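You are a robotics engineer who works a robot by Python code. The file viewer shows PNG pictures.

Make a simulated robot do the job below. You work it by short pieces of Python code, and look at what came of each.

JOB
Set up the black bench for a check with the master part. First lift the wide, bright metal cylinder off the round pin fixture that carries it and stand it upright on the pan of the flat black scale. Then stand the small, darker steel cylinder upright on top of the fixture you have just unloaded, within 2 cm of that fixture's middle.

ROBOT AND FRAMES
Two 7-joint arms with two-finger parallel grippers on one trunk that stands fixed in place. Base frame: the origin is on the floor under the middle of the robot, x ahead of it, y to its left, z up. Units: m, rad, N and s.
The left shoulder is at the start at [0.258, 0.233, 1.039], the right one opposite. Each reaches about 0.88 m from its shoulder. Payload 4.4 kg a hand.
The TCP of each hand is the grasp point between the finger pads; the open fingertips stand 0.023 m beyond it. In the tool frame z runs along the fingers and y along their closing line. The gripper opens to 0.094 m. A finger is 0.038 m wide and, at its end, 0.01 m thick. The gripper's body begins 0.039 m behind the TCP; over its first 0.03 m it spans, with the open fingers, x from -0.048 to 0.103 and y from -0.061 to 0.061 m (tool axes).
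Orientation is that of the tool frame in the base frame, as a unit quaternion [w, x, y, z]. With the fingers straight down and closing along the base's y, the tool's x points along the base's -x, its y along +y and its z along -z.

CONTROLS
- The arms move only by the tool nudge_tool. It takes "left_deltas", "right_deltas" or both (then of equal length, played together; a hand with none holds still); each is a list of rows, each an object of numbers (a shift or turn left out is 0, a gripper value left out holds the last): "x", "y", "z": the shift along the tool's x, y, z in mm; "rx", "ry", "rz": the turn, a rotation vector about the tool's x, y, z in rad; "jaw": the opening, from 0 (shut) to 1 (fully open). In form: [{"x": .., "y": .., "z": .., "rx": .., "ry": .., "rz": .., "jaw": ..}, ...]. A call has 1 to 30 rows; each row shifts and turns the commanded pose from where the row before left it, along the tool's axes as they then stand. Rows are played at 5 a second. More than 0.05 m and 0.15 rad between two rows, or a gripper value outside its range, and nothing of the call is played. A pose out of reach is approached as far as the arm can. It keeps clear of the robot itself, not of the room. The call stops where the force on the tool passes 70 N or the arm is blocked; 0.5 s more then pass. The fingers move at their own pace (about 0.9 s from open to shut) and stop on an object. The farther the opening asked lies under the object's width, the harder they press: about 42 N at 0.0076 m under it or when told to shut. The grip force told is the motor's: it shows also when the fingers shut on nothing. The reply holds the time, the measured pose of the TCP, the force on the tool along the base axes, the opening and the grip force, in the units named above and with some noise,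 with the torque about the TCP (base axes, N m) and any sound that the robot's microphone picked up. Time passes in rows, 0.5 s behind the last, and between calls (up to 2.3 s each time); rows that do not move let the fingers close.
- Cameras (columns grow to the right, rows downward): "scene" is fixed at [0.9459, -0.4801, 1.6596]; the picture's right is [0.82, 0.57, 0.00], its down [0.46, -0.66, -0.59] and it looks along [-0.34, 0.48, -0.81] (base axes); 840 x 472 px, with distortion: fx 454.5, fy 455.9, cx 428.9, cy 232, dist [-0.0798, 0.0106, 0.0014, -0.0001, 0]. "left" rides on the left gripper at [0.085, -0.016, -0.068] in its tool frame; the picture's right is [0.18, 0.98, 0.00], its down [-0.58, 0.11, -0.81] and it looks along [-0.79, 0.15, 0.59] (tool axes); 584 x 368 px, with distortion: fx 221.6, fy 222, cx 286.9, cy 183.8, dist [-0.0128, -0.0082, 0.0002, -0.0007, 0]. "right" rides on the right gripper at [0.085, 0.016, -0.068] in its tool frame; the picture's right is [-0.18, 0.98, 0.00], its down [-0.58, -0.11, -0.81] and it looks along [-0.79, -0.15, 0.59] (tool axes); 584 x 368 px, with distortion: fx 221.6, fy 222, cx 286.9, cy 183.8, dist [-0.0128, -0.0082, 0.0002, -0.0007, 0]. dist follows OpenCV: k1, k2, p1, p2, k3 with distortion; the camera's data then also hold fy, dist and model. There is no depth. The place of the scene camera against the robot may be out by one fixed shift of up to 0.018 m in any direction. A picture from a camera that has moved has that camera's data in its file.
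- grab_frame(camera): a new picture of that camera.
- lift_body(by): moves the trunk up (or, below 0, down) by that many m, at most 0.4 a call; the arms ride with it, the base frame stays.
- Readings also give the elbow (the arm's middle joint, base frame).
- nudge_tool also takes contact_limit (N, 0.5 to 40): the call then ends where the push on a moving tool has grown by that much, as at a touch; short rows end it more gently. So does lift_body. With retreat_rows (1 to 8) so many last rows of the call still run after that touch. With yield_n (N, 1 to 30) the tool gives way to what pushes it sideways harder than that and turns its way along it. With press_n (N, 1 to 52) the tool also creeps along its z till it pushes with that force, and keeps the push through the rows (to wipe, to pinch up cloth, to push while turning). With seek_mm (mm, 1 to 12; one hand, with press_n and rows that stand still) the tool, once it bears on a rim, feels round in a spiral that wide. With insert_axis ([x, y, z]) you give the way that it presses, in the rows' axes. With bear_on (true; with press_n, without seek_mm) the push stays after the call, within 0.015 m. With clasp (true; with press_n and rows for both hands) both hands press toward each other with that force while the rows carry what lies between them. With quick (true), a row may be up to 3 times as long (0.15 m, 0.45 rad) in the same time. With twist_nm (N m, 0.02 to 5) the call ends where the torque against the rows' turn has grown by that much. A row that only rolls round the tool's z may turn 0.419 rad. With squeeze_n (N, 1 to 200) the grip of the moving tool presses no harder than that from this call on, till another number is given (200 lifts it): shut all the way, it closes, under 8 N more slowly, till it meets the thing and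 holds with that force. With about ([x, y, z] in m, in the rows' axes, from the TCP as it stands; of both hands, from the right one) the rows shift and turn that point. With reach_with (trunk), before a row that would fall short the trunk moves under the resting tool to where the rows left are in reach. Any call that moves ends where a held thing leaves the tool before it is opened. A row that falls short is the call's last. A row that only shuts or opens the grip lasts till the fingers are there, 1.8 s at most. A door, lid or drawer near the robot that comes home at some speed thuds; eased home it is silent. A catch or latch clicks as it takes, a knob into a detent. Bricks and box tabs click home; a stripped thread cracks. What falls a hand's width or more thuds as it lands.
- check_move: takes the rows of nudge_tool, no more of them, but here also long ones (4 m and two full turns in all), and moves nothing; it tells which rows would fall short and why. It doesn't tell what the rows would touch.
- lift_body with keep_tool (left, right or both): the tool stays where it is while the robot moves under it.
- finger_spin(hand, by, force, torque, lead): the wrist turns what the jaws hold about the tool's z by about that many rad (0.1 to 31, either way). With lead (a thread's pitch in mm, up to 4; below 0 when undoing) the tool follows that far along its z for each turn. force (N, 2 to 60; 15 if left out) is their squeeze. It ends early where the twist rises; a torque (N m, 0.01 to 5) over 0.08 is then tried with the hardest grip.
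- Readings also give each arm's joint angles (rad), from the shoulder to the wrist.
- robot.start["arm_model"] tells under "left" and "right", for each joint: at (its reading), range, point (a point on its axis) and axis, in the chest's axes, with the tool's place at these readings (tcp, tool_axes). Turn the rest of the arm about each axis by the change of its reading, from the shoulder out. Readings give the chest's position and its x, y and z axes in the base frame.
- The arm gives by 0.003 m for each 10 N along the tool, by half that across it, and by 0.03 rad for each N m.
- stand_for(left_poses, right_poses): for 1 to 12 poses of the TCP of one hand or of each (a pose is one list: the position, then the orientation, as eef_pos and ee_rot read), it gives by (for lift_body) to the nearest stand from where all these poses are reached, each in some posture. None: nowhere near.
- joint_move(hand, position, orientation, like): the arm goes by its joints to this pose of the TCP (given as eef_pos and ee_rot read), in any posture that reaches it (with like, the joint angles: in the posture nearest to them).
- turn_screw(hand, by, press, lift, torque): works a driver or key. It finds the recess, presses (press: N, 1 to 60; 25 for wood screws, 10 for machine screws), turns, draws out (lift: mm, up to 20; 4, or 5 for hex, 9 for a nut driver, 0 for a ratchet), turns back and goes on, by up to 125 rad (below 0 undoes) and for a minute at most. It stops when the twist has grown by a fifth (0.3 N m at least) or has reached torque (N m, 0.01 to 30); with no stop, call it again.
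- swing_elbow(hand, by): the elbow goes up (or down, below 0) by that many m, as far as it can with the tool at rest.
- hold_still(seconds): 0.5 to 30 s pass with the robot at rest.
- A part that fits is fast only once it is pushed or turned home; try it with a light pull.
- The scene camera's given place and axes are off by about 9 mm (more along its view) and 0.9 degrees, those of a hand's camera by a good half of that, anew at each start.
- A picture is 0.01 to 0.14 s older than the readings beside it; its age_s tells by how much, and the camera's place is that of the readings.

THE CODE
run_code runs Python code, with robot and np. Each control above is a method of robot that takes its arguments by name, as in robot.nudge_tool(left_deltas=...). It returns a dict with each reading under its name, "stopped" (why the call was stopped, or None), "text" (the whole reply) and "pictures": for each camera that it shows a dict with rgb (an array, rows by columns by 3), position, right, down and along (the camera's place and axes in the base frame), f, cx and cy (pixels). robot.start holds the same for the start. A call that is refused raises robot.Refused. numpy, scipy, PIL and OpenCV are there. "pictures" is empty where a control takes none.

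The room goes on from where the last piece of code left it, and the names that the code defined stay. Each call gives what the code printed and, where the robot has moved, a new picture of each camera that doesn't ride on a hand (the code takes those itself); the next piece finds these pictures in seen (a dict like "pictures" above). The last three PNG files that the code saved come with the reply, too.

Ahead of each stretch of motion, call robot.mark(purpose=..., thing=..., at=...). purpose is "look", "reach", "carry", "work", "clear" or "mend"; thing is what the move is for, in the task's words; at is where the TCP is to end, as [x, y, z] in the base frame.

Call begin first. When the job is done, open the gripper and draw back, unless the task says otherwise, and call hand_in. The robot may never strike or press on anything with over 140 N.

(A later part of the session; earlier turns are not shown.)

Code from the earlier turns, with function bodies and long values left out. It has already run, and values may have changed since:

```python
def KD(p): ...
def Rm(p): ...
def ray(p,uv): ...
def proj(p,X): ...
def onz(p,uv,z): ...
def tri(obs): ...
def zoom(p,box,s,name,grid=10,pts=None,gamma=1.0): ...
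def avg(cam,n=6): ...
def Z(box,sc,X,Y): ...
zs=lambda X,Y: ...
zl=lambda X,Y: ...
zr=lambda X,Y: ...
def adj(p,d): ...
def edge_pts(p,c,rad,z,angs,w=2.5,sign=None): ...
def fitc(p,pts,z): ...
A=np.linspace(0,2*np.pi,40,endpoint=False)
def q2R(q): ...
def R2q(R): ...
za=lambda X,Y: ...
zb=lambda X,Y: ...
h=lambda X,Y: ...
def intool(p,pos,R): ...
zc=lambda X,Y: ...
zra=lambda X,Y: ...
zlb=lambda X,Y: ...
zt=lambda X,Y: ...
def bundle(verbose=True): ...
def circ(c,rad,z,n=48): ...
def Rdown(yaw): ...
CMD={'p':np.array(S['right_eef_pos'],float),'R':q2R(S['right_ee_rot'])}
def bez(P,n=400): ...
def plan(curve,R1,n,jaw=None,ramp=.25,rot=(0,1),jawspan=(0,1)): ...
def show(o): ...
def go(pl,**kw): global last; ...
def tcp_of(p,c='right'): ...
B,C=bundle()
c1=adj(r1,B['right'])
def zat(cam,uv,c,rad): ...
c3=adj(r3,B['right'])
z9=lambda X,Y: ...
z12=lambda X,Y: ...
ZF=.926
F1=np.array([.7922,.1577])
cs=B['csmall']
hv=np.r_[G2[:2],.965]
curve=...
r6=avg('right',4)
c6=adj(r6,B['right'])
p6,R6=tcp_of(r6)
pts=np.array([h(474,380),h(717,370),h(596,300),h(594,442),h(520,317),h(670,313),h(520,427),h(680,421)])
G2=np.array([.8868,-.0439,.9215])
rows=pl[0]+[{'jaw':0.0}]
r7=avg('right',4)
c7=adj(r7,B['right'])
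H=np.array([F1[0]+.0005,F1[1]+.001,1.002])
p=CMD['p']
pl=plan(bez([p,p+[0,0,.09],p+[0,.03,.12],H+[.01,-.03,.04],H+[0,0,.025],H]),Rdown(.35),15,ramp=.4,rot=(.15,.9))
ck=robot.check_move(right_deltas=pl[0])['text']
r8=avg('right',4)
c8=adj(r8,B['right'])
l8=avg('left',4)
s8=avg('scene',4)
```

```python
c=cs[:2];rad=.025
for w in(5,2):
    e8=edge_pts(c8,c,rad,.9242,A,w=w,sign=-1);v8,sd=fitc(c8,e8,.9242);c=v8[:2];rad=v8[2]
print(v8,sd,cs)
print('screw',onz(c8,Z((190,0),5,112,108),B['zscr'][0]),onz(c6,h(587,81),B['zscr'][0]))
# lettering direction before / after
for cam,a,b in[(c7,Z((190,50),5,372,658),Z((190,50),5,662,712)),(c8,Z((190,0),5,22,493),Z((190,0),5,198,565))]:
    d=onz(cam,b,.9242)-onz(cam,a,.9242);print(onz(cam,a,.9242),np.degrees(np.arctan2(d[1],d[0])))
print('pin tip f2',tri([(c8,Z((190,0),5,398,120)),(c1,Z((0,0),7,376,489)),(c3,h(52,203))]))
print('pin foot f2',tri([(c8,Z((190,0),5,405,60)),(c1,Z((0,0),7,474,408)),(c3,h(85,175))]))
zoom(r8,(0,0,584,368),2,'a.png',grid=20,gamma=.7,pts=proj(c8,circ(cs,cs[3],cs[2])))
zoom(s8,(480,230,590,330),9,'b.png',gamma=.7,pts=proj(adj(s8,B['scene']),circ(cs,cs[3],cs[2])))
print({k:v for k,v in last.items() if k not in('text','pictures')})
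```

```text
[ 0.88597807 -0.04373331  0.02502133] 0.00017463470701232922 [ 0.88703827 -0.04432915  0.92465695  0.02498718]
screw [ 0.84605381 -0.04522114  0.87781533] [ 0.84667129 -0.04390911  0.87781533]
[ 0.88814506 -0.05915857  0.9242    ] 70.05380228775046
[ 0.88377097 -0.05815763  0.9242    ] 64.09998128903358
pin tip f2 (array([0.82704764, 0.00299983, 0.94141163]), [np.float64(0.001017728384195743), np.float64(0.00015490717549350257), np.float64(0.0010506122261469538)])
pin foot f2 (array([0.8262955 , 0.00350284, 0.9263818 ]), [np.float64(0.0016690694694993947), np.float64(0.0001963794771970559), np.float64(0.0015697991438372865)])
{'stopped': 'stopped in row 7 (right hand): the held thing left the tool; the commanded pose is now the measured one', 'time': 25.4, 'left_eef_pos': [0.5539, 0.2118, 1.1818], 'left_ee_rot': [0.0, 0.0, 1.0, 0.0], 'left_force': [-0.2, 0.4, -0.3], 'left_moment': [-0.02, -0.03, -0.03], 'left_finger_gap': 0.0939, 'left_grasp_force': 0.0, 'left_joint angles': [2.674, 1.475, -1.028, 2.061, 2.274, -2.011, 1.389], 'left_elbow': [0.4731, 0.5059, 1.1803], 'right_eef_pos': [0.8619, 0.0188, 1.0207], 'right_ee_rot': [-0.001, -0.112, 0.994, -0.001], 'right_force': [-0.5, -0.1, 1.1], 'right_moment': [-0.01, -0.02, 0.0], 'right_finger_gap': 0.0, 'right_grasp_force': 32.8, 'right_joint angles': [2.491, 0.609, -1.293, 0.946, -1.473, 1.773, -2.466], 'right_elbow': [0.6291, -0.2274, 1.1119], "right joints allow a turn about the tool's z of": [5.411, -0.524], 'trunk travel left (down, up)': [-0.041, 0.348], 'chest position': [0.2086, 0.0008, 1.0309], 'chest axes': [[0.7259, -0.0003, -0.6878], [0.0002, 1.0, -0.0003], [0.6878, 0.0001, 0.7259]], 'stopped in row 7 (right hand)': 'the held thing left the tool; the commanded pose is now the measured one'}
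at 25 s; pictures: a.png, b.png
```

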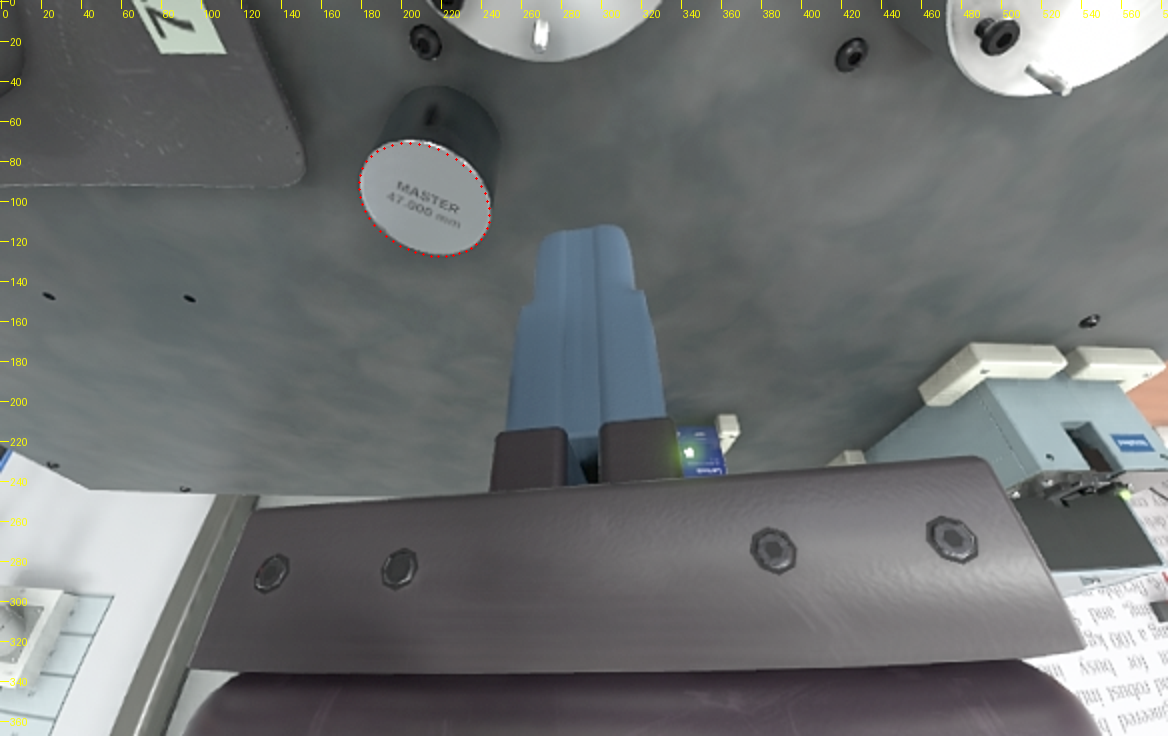

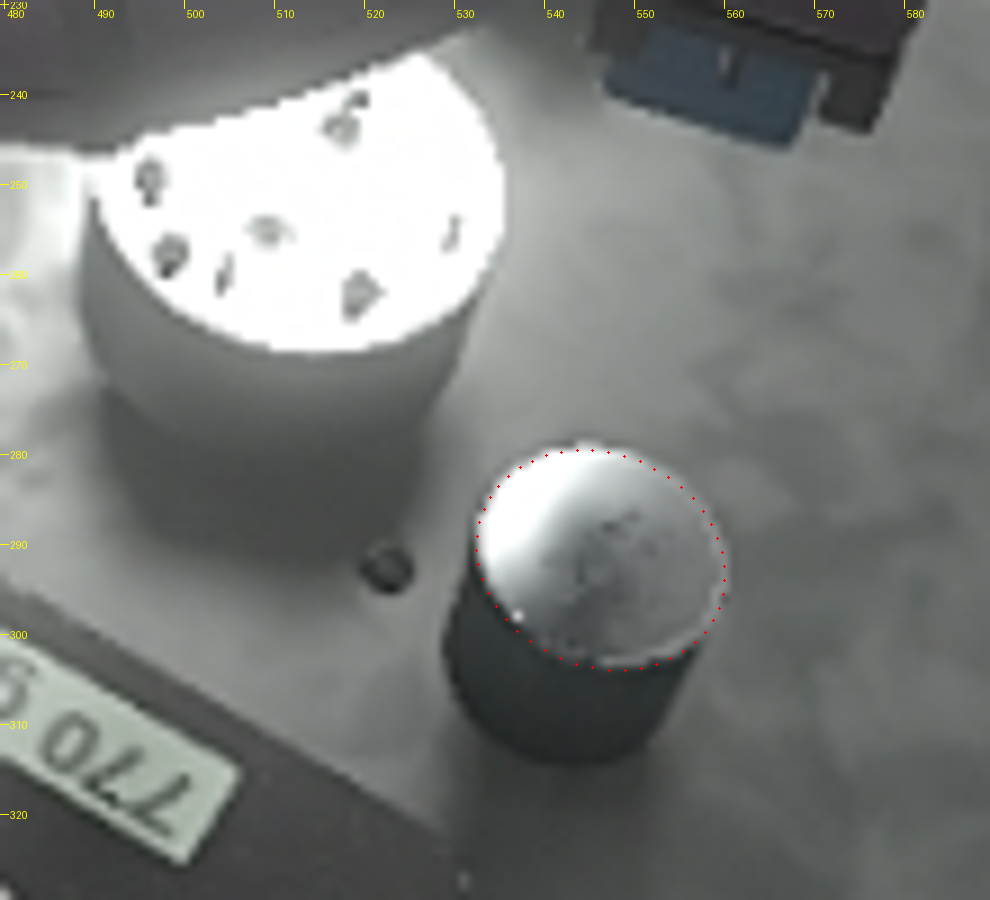

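```python
p8,R8=tcp_of(r8); CMD['p']=(p8+CMD['p'])/2
G2=np.array([.8863,-.0433,.917]); hv=np.r_[G2[:2],.965]
curve=np.vstack([bez([CMD['p'],np.r_[G2[:2],1.015]+[-.003,.008,0],np.r_[G2[:2],1.0],hv]),bez([hv,G2],50)[1:]])
pl=plan(curve,Rdown(.22),12,jaw=(.8,.8),ramp=.4,rot=(0,.5))
robot.mark(purpose='mend',thing='small, darker steel cylinder',at=G2.tolist())
o=go(pl)
r9=avg('right',4); c9=adj(r9,B['right'])
zoom(r9,(130,20,450,260),4,'a.png',grid=20,gamma=.7,pts=proj(c9,np.vstack([circ(G2,.025,.9242),circ(G2,.025,.9242-.047)])))
print(tcp_of(r9)[0],CMD['p'])
```

```text
max step 18.2
stopped None
time: 28.0
left_eef_pos: [0.554, 0.2116, 1.1818]
left_force: [1.2, 0.1, -0.2]
left_elbow: [0.4744, 0.5046, 1.1768]
right_eef_pos: [0.8873, -0.0415, 0.9171]
right_ee_rot: [-0.001, -0.112, 0.994, -0.001]
right_force: [-0.5, 0.3, 0.7]
right_moment: [-0.03, -0.02, 0.02]
right_finger_gap: 0.0751
right_grasp_force: 0.1
right_joint angles: [2.325, 0.709, -1.321, 1.025, -1.539, 1.637, -2.534]
right_elbow: [0.6304, -0.2751, 1.0552]
right joints allow a turn about the tool's z of: [5.585, -0.349]
trunk travel left (down, up): [-0.041, 0.348]
chest position: [0.2089, 0.0006, 1.0308]
chest axes: [[0.7256, 0.0, -0.6881], [0.0, 1.0, 0.0], [0.6881, 0.0, 0.7256]]
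[ 0.88729634 -0.04072293  0.91702961] [ 0.8863 -0.0433  0.917 ]
at 28 s; pictures: scene, a.png
```

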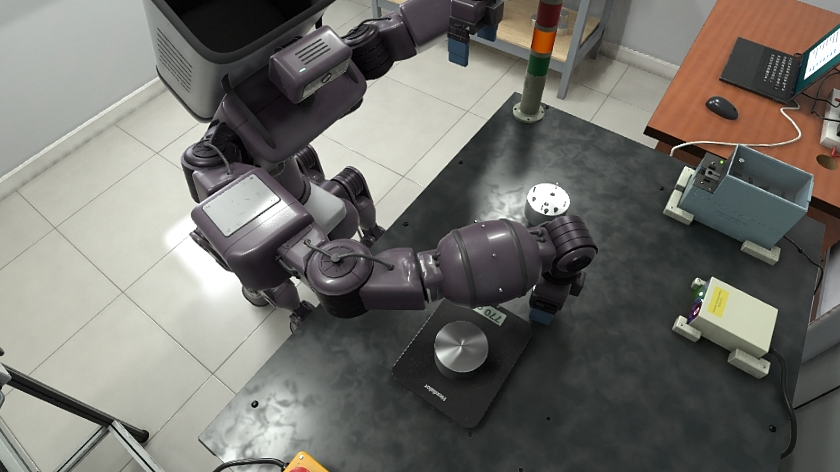

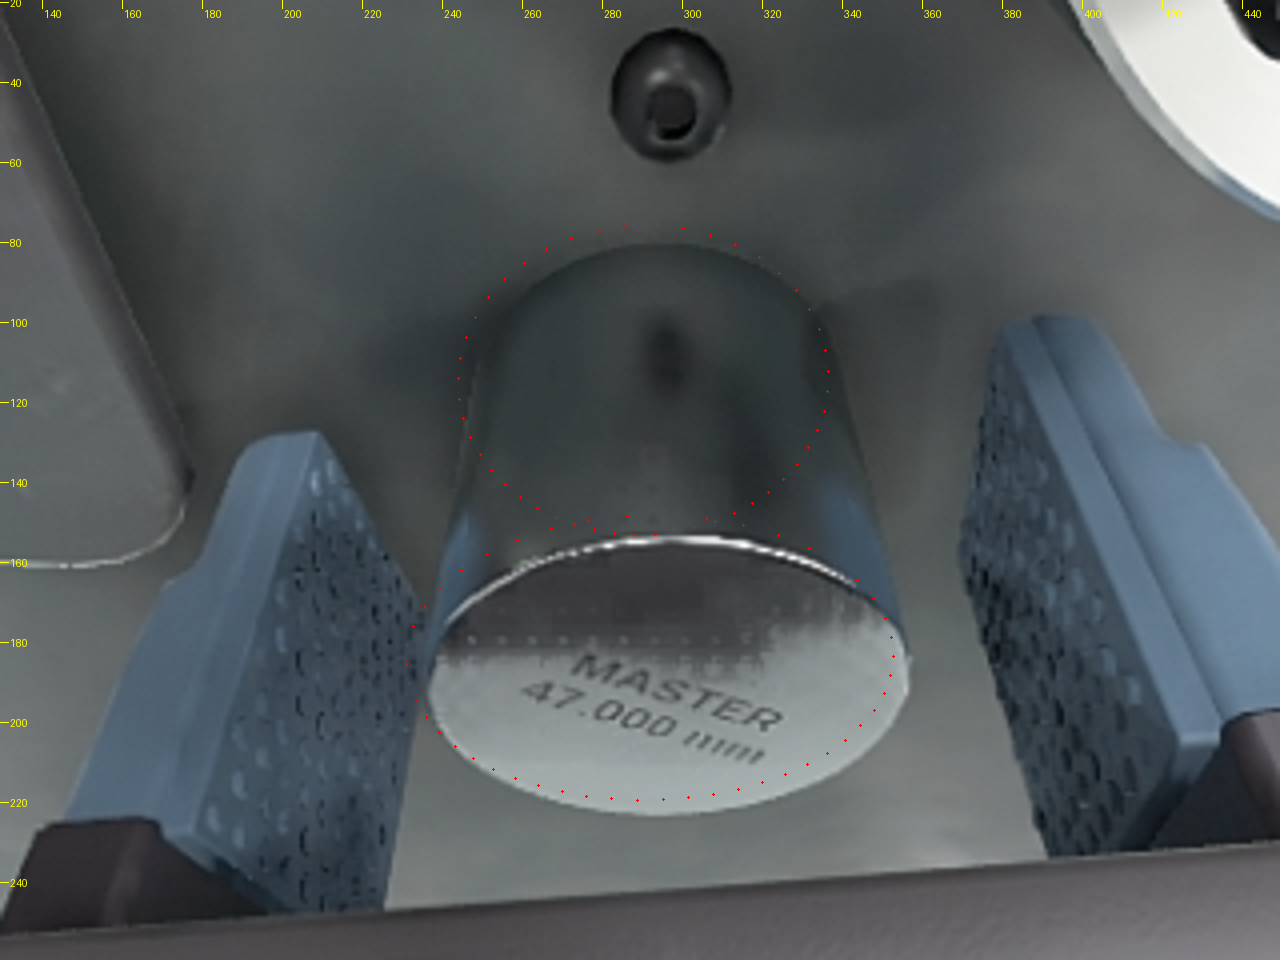

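```python
o=robot.nudge_tool(right_deltas=[{'jaw':0.0},{}],squeeze_n=200); show(o)
r10=avg('right',3)
robot.mark(purpose='carry',thing='small, darker steel cylinder',at=[float(H[0]),float(H[1]),.966])
pl=plan(bez([CMD['p'],CMD['p']+[0,0,.012]]),CMD['R'],5,ramp=.4)
o=go(pl)
r11=avg('right',3)
zoom(r10,(190,20,410,260),4,'a.png',grid=20,gamma=.7)
zoom(r11,(190,20,410,260),4,'b.png',grid=20,gamma=.7)
```

```text
stopped None
time: 29.4
left_eef_pos: [0.5541, 0.2117, 1.1818]
left_force: [-0.4, 0.3, 0.0]
left_elbow: [0.4744, 0.5046, 1.1768]
right_eef_pos: [0.8874, -0.0416, 0.9171]
right_ee_rot: [-0.001, -0.109, 0.994, 0.0]
right_force: [0.6, 0.1, -0.3]
right_mean force: [-0.02, 0.25, 0.09]
right_moment: [0.02, 0.06, 0.0]
right_finger_gap: 0.0495
right_grasp_force: 42.1
right_joint angles: [2.325, 0.709, -1.321, 1.025, -1.539, 1.637, -2.529]
right_elbow: [0.6299, -0.275, 1.055]
right joints allow a turn about the tool's z of: [5.585, -0.349]
trunk travel left (down, up): [-0.041, 0.348]
chest position: [0.2089, 0.0006, 1.0308]
chest axes: [[0.7256, 0.0, -0.6881], [0.0, 1.0, 0.0], [0.6881, 0.0, 0.7256]]
max step 3.5
stopped None
time: 30.9
left_eef_pos: [0.5542, 0.2118, 1.1829]
left_force: [0.0, 0.4, -0.9]
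left_elbow: [0.4744, 0.5046, 1.1768]
right_eef_pos: [0.8883, -0.0438, 0.9289]
right_ee_rot: [-0.001, -0.109, 0.994, 0.0]
right_force: [-0.2, 0.0, -7.3]
right_moment: [-0.02, 0.03, -0.01]
right_finger_gap: 0.0495
right_grasp_force: 42.0
right_joint angles: [2.339, 0.714, -1.314, 1.025, -1.532, 1.655, -2.531]
right_elbow: [0.6301, -0.274, 1.0615]
right joints allow a turn about the tool's z of: [5.585, -0.349]
trunk travel left (down, up): [-0.041, 0.348]
chest position: [0.2097, 0.0003, 1.0299]
chest axes: [[0.725, 0.0, -0.6887], [0.0, 1.0, 0.0], [0.6887, 0.0, 0.725]]
at 31 s; pictures: scene, a.png, b.png
```

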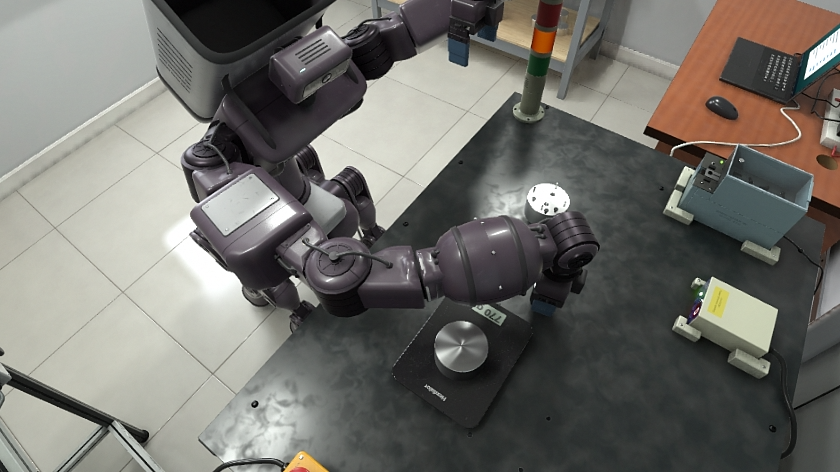

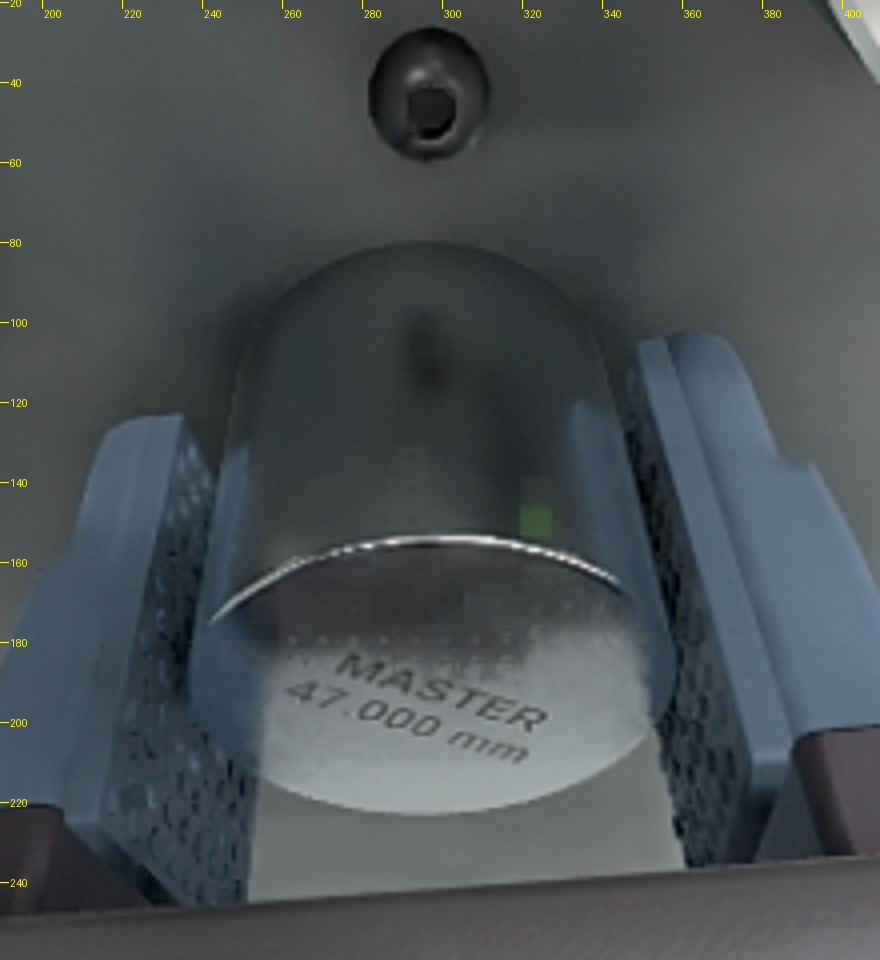

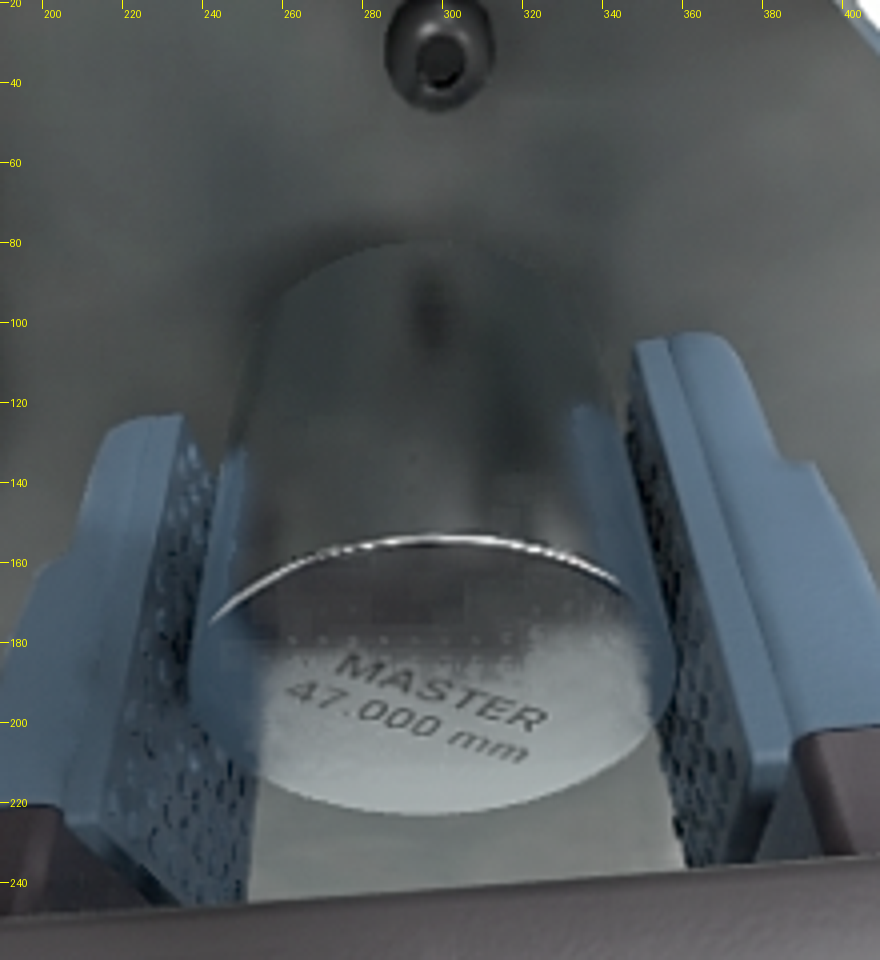

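```python
CMD['p']=np.array([.8873,-.0428,.929])
H=np.array([F1[0]+.0005,F1[1]+.001,.996])
p=CMD['p']
pl=plan(bez([p,p+[0,.005,.045],[.885,.08,1.012],H+[.012,-.008,.018],H]),Rdown(.74),22,ramp=.4,rot=(.12,.92))
ck=robot.check_move(right_deltas=pl[0]+[{'z':32}])['text'];print(ck)
if ck.startswith('every'):
    o=go(pl)
r12=avg('right',4); c12=adj(r12,B['right']); l12=avg('left',4); s12=avg('scene',4)
zoom(r12,(190,0,410,240),5,'a.png',grid=20,gamma=.7,pts=proj(c12,circ(F1,.044,ZF)))
zoom(l12,(180,95,290,215),8,'b.png',gamma=.7)
zoom(s12,(505,140,605,245),9,'c.png',gamma=.7)
print(tcp_of(r12)[0],CMD['p'])
```

```text
max step 17.2
every row is in reach
stopped None
time: 35.7
left_eef_pos: [0.5542, 0.212, 1.1825]
left_force: [-0.4, -0.3, -0.2]
left_elbow: [0.4744, 0.5046, 1.1768]
right_eef_pos: [0.7938, 0.1585, 0.9957]
right_ee_rot: [-0.001, -0.359, 0.933, 0.002]
right_force: [0.3, -0.6, -7.8]
right_moment: [-0.01, -0.01, 0.0]
right_finger_gap: 0.0495
right_grasp_force: 42.1
right_joint angles: [2.505, 0.358, -1.272, 0.918, -1.492, 1.738, -2.759]
right_elbow: [0.6196, -0.1343, 1.0966]
right joints allow a turn about the tool's z of: [5.76, -0.175]
trunk travel left (down, up): [-0.041, 0.348]
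chest position: [0.2096, 0.0005, 1.0299]
chest axes: [[0.7251, -0.0002, -0.6886], [0.0, 1.0, -0.0002], [0.6886, 0.0001, 0.7251]]
[0.79288159 0.1587422  0.99555389] [0.7927 0.1587 0.996 ]
at 36 s; pictures: scene, a.png, b.png, c.png
```

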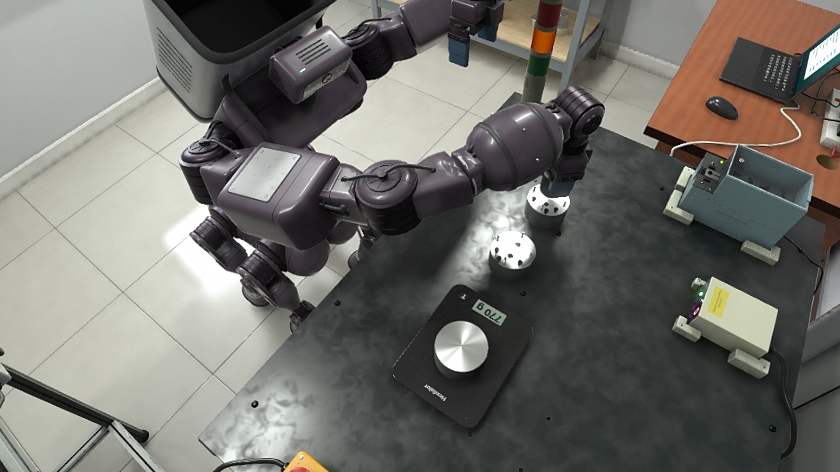

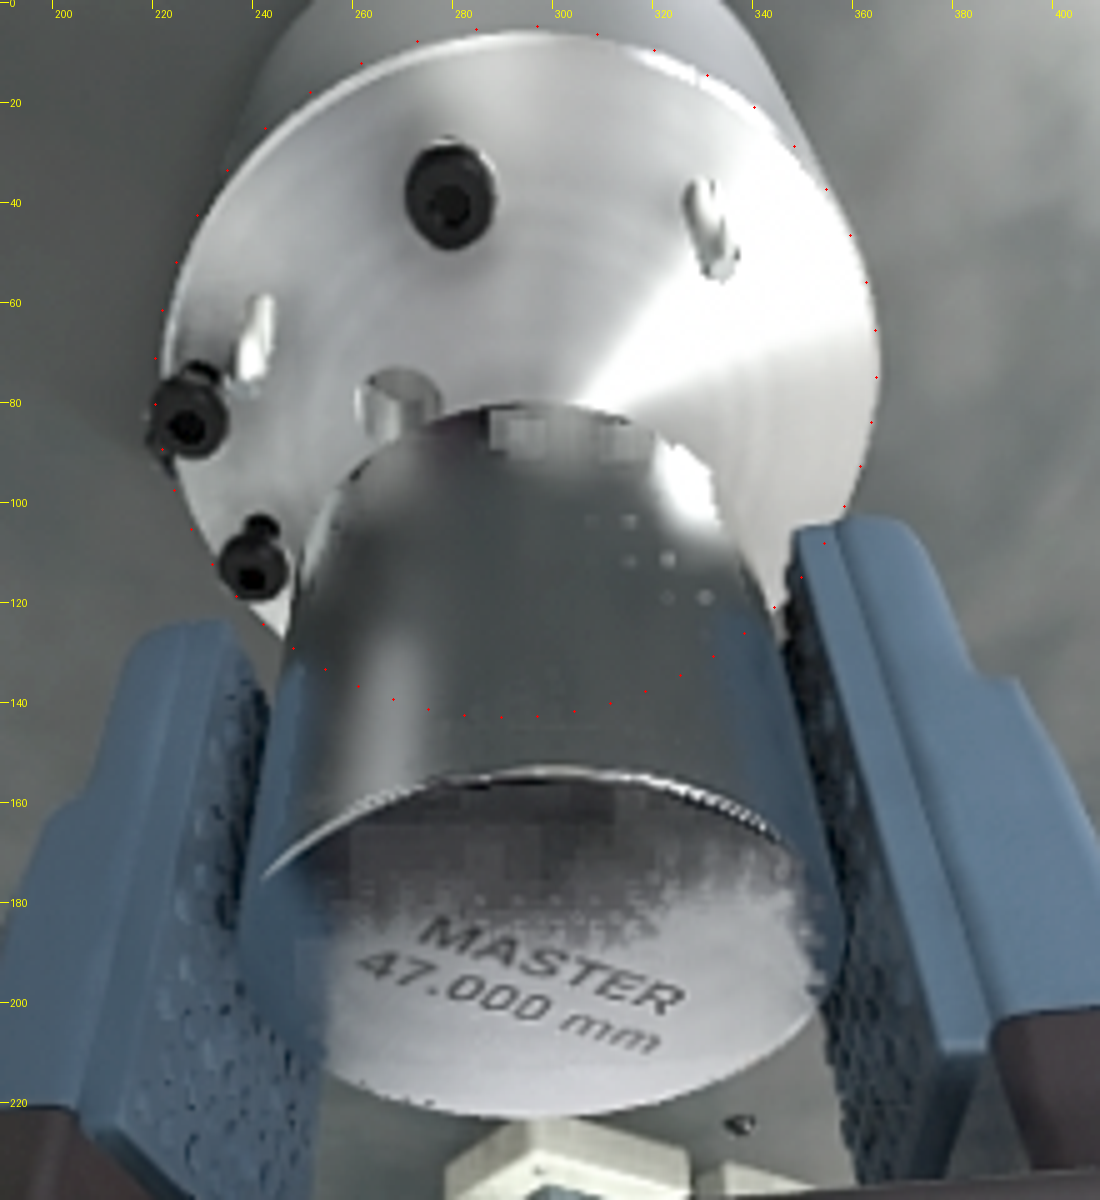

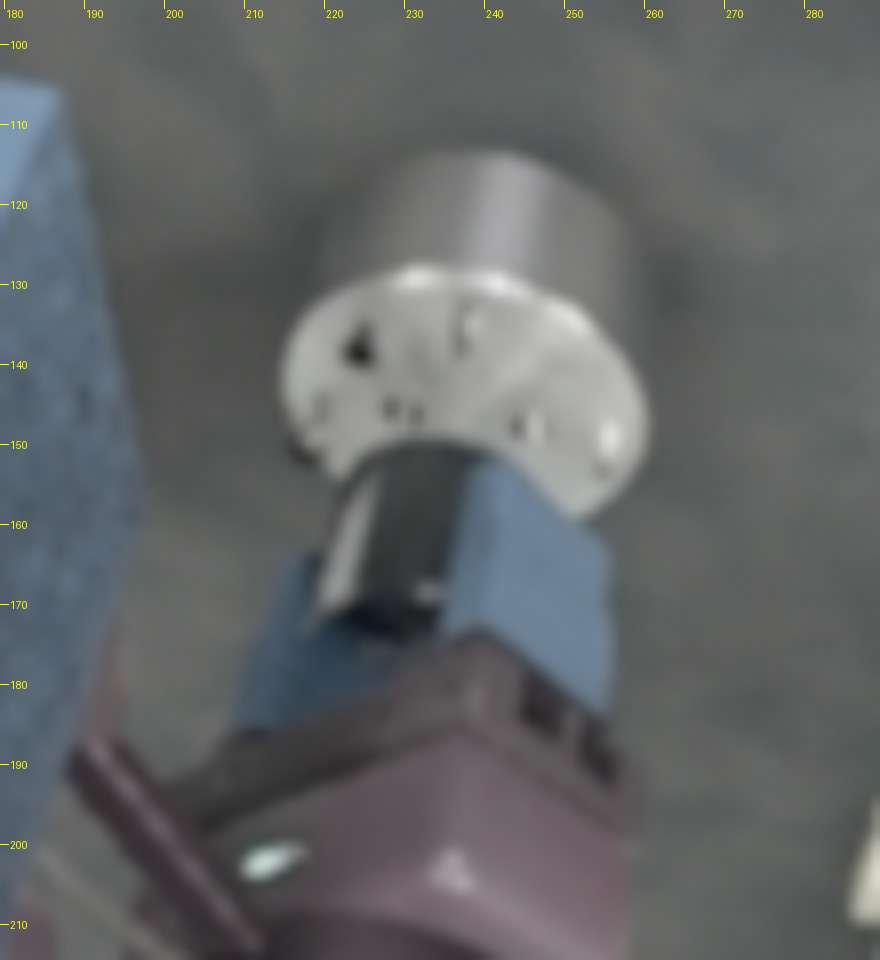

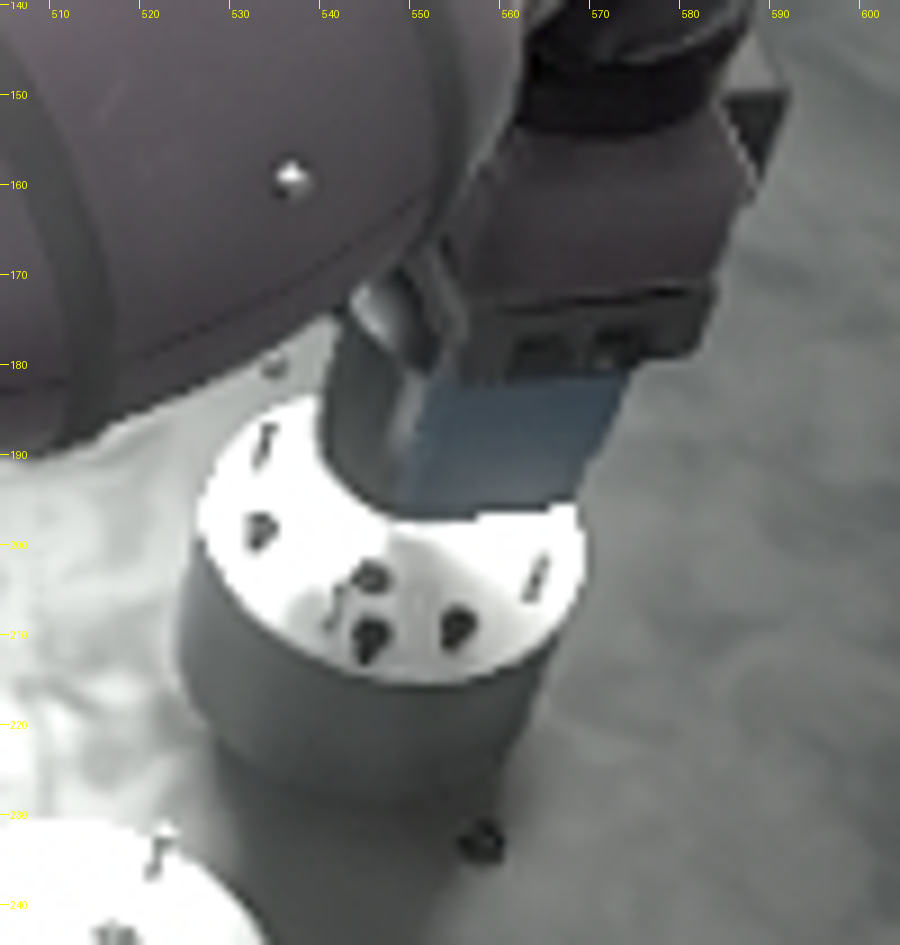

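```python
p12,R12=tcp_of(r12)
z5=lambda X,Y:Z((190,0),5,X,Y)
fx,sd=fitc(c12,np.array([z5(540,31),z5(162,350),z5(881,360),z5(229,175),z5(827,188),z5(850,506),z5(240,590),z5(360,66),z5(706,73)]),ZF-.0005)
cy,sd2=fitc(c12,np.array([z5(238,950),z5(846,930),z5(550,768),z5(545,1117),z5(350,812),z5(740,805),z5(380,1090),z5(730,1075)]),p12[2]+.0072)
print(fx,sd,cy,sd2)
d=np.clip(fx[:2]+[.0006,.0008]-cy[:2],-.003,.003);print(d)
T=np.r_[CMD['p'][:2]+d,.9615]
pl=plan(bez([CMD['p'],np.r_[T[:2],.992],np.r_[T[:2],.985],T]),CMD['R'],14,ramp=.15)
o=go(pl,contact_limit=6)
r13=avg('right',4); c13=adj(r13,B['right']); l13=avg('left',4); s13=avg('scene',4)
zoom(r13,(190,0,410,240),5,'a.png',grid=20,gamma=.8)
zoom(l13,(180,95,290,215),8,'b.png',gamma=.7)
zoom(s13,(505,140,605,245),9,'c.png',gamma=.7)
print(tcp_of(r13)[0],CMD['p'])
```

```text
[0.79200437 0.15834566 0.0439643 ] 0.0001939200832609609 [0.79432951 0.15973059 0.02564464] 0.00025970836358040367
[-0.00172514 -0.00058493]
max step 2.8
stopped None
time: 38.7
left_eef_pos: [0.5528, 0.2105, 1.1819]
left_force: [1.0, -0.3, -0.4]
left_elbow: [0.4744, 0.5046, 1.1768]
right_eef_pos: [0.7905, 0.1581, 0.9646]
right_ee_rot: [-0.001, -0.359, 0.933, 0.001]
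right_force: [-0.6, -0.5, -0.9]
right_moment: [-0.09, -0.09, -0.03]
right_finger_gap: 0.0495
right_grasp_force: 41.9
right_joint angles: [2.457, 0.367, -1.288, 0.97, -1.513, 1.696, -2.731]
right_elbow: [0.6194, -0.1403, 1.0809]
right joints allow a turn about the tool's z of: [5.76, -0.175]
trunk travel left (down, up): [-0.041, 0.348]
chest position: [0.209, -0.0007, 1.0323]
chest axes: [[0.7262, 0.0, -0.6875], [0.0, 1.0, 0.0001], [0.6875, -0.0001, 0.7262]]
[0.78982781 0.15765547 0.96444628] [0.79097486 0.15811507 0.9615    ]
at 39 s; pictures: scene, a.png, b.png, c.png
```

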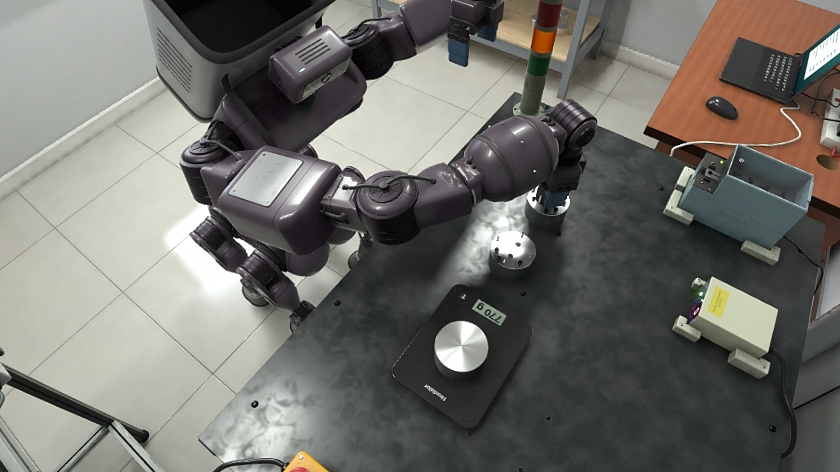

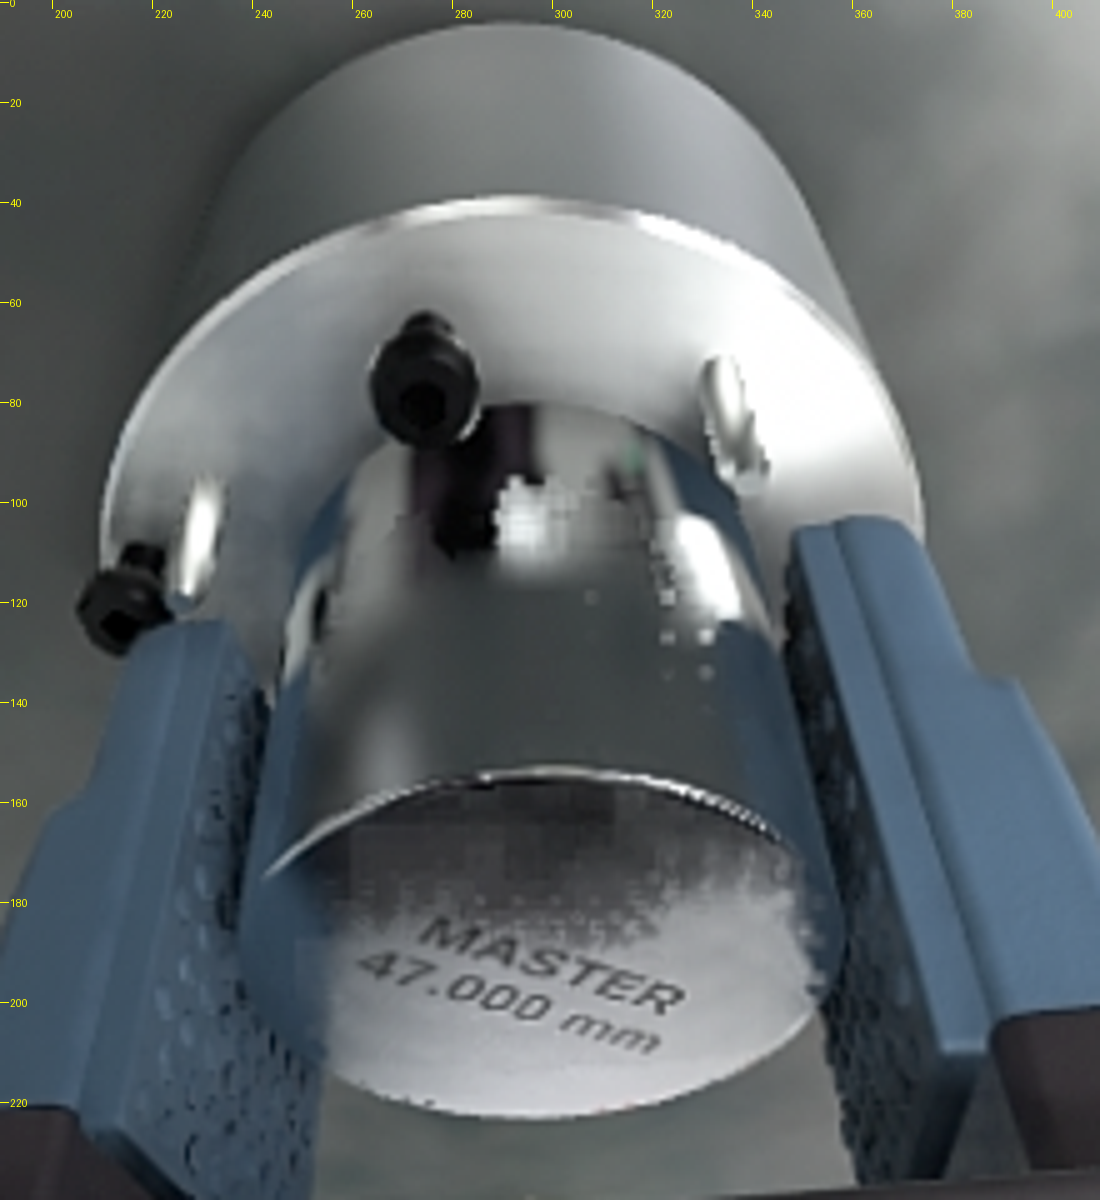

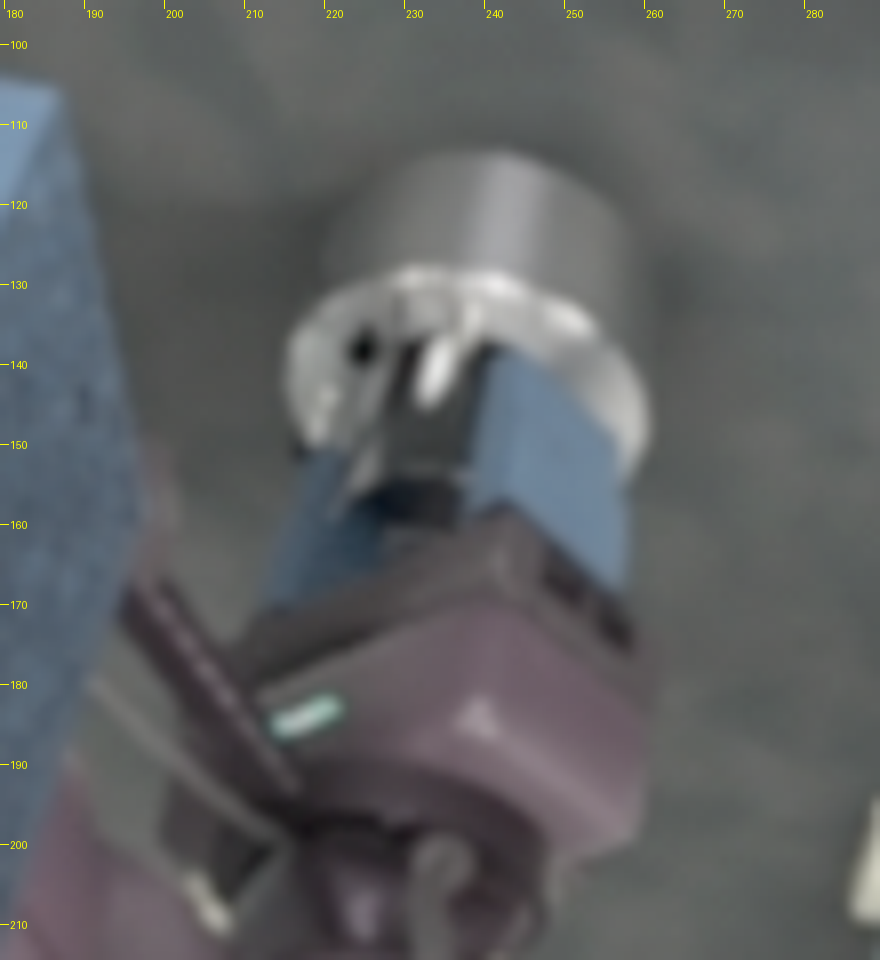

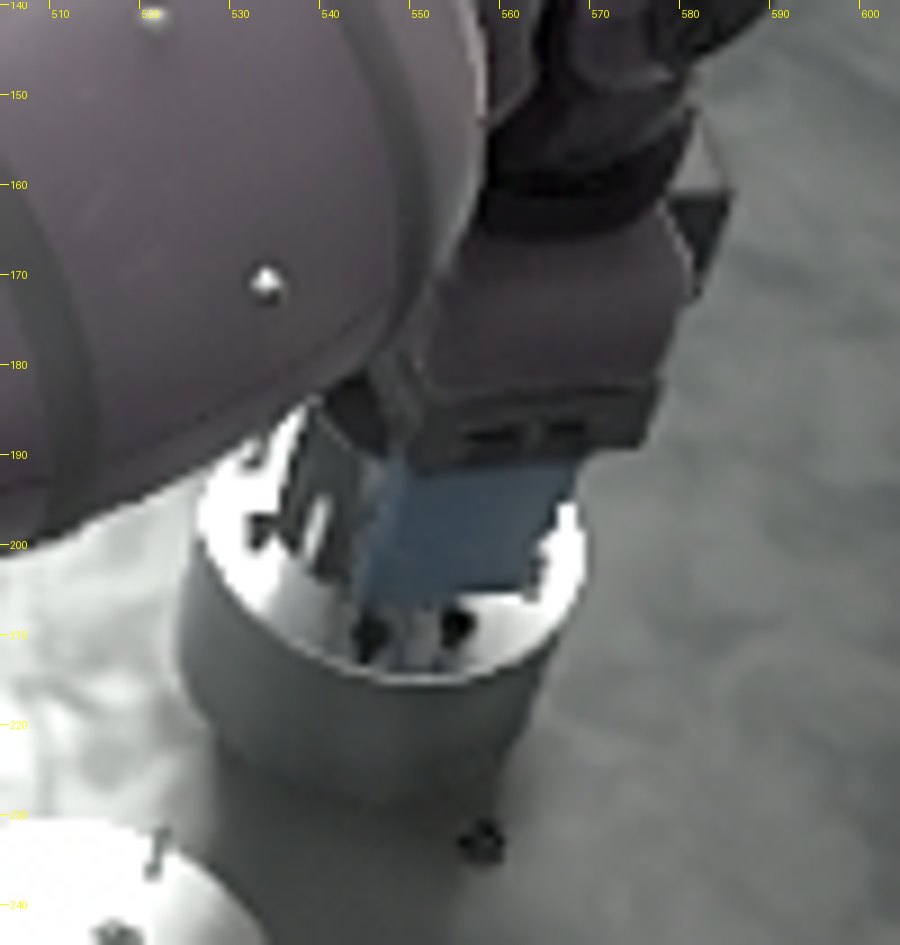

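```python
END=np.array([.71,.04,1.09])
robot.mark(purpose='clear',thing='small, darker steel cylinder',at=END.tolist())
p=CMD['p'];up=p+[0,0,.045]
pl=plan(np.vstack([bez([p,up],50),bez([up,up+[0,0,.05],[.765,.10,1.085],END])[1:]]),Rdown(.6),11,ramp=.4,rot=(.3,1))
print(robot.check_move(right_deltas=pl[0])['text'])
o=robot.nudge_tool(right_deltas=[{'jaw':1.0}]); print(o['stopped'],o['right_finger_gap'],o['right_force'],o['right_eef_pos'])
if o['right_finger_gap']>.07 and np.linalg.norm(o['right_force'])<3:
    o=go(pl)
r14=avg('right',4); c14=adj(r14,B['right']); l14=avg('left',4); s14=avg('scene',4)
cs14=adj(s14,B['scene']);cl14=adj(l14,B['left'])
W=np.vstack([circ(F1,.044,ZF-.0005),circ(F1,.025,.972)])
zoom(r14,(180,20,420,200),5,'a.png',grid=20,gamma=.8,pts=proj(c14,W))
zoom(l14,(190,95,290,195),9,'b.png',gamma=.7,pts=proj(cl14,W))
zoom(s14,(380,150,620,440),4,'c.png',grid=20,gamma=.8)
for nm,cam in[('r',c14),('l',cl14)]:
    c=F1;rad=.025
    for w in(3,1.5):
        ee=edge_pts(cam,c,rad,.972,A,w=w);v,sd=fitc(cam,ee,.972);c=v[:2];rad=v[2]
    print(nm,v.round(4),round(sd,4),'off',np.linalg.norm(c-F1).round(4))
```

```text
max step 30.4
every row is in reach
None 0.0943 [0.4, -0.5, -0.5] [0.7908, 0.1582, 0.9646]
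stopped None
time: 43.6
left_eef_pos: [0.5532, 0.2108, 1.1816]
left_force: [0.0, -0.6, -0.8]
left_elbow: [0.4749, 0.5023, 1.1777]
right_eef_pos: [0.7084, 0.0398, 1.0902]
right_ee_rot: [0.001, -0.296, 0.955, 0.001]
right_force: [0.0, -0.7, 0.1]
right_moment: [0.01, -0.04, 0.01]
right_finger_gap: 0.0943
right_grasp_force: 0.1
right_joint angles: [2.587, 0.766, -1.222, 1.506, -1.278, 1.831, -2.377]
right_elbow: [0.6119, -0.2801, 1.1548]
right joints allow a turn about the tool's z of: [5.411, -0.524]
trunk travel left (down, up): [-0.041, 0.348]
chest position: [0.2084, -0.0005, 1.03]
chest axes: [[0.723, -0.0002, -0.6909], [0.0001, 1.0, -0.0002], [0.6909, 0.0001, 0.723]]
r [0.7896 0.159  0.0249] 0.0003 off 0.003
l [0.7888 0.1575 0.0257] 0.0006 off 0.0034
at 44 s; pictures: scene, a.png, b.png, c.png
```

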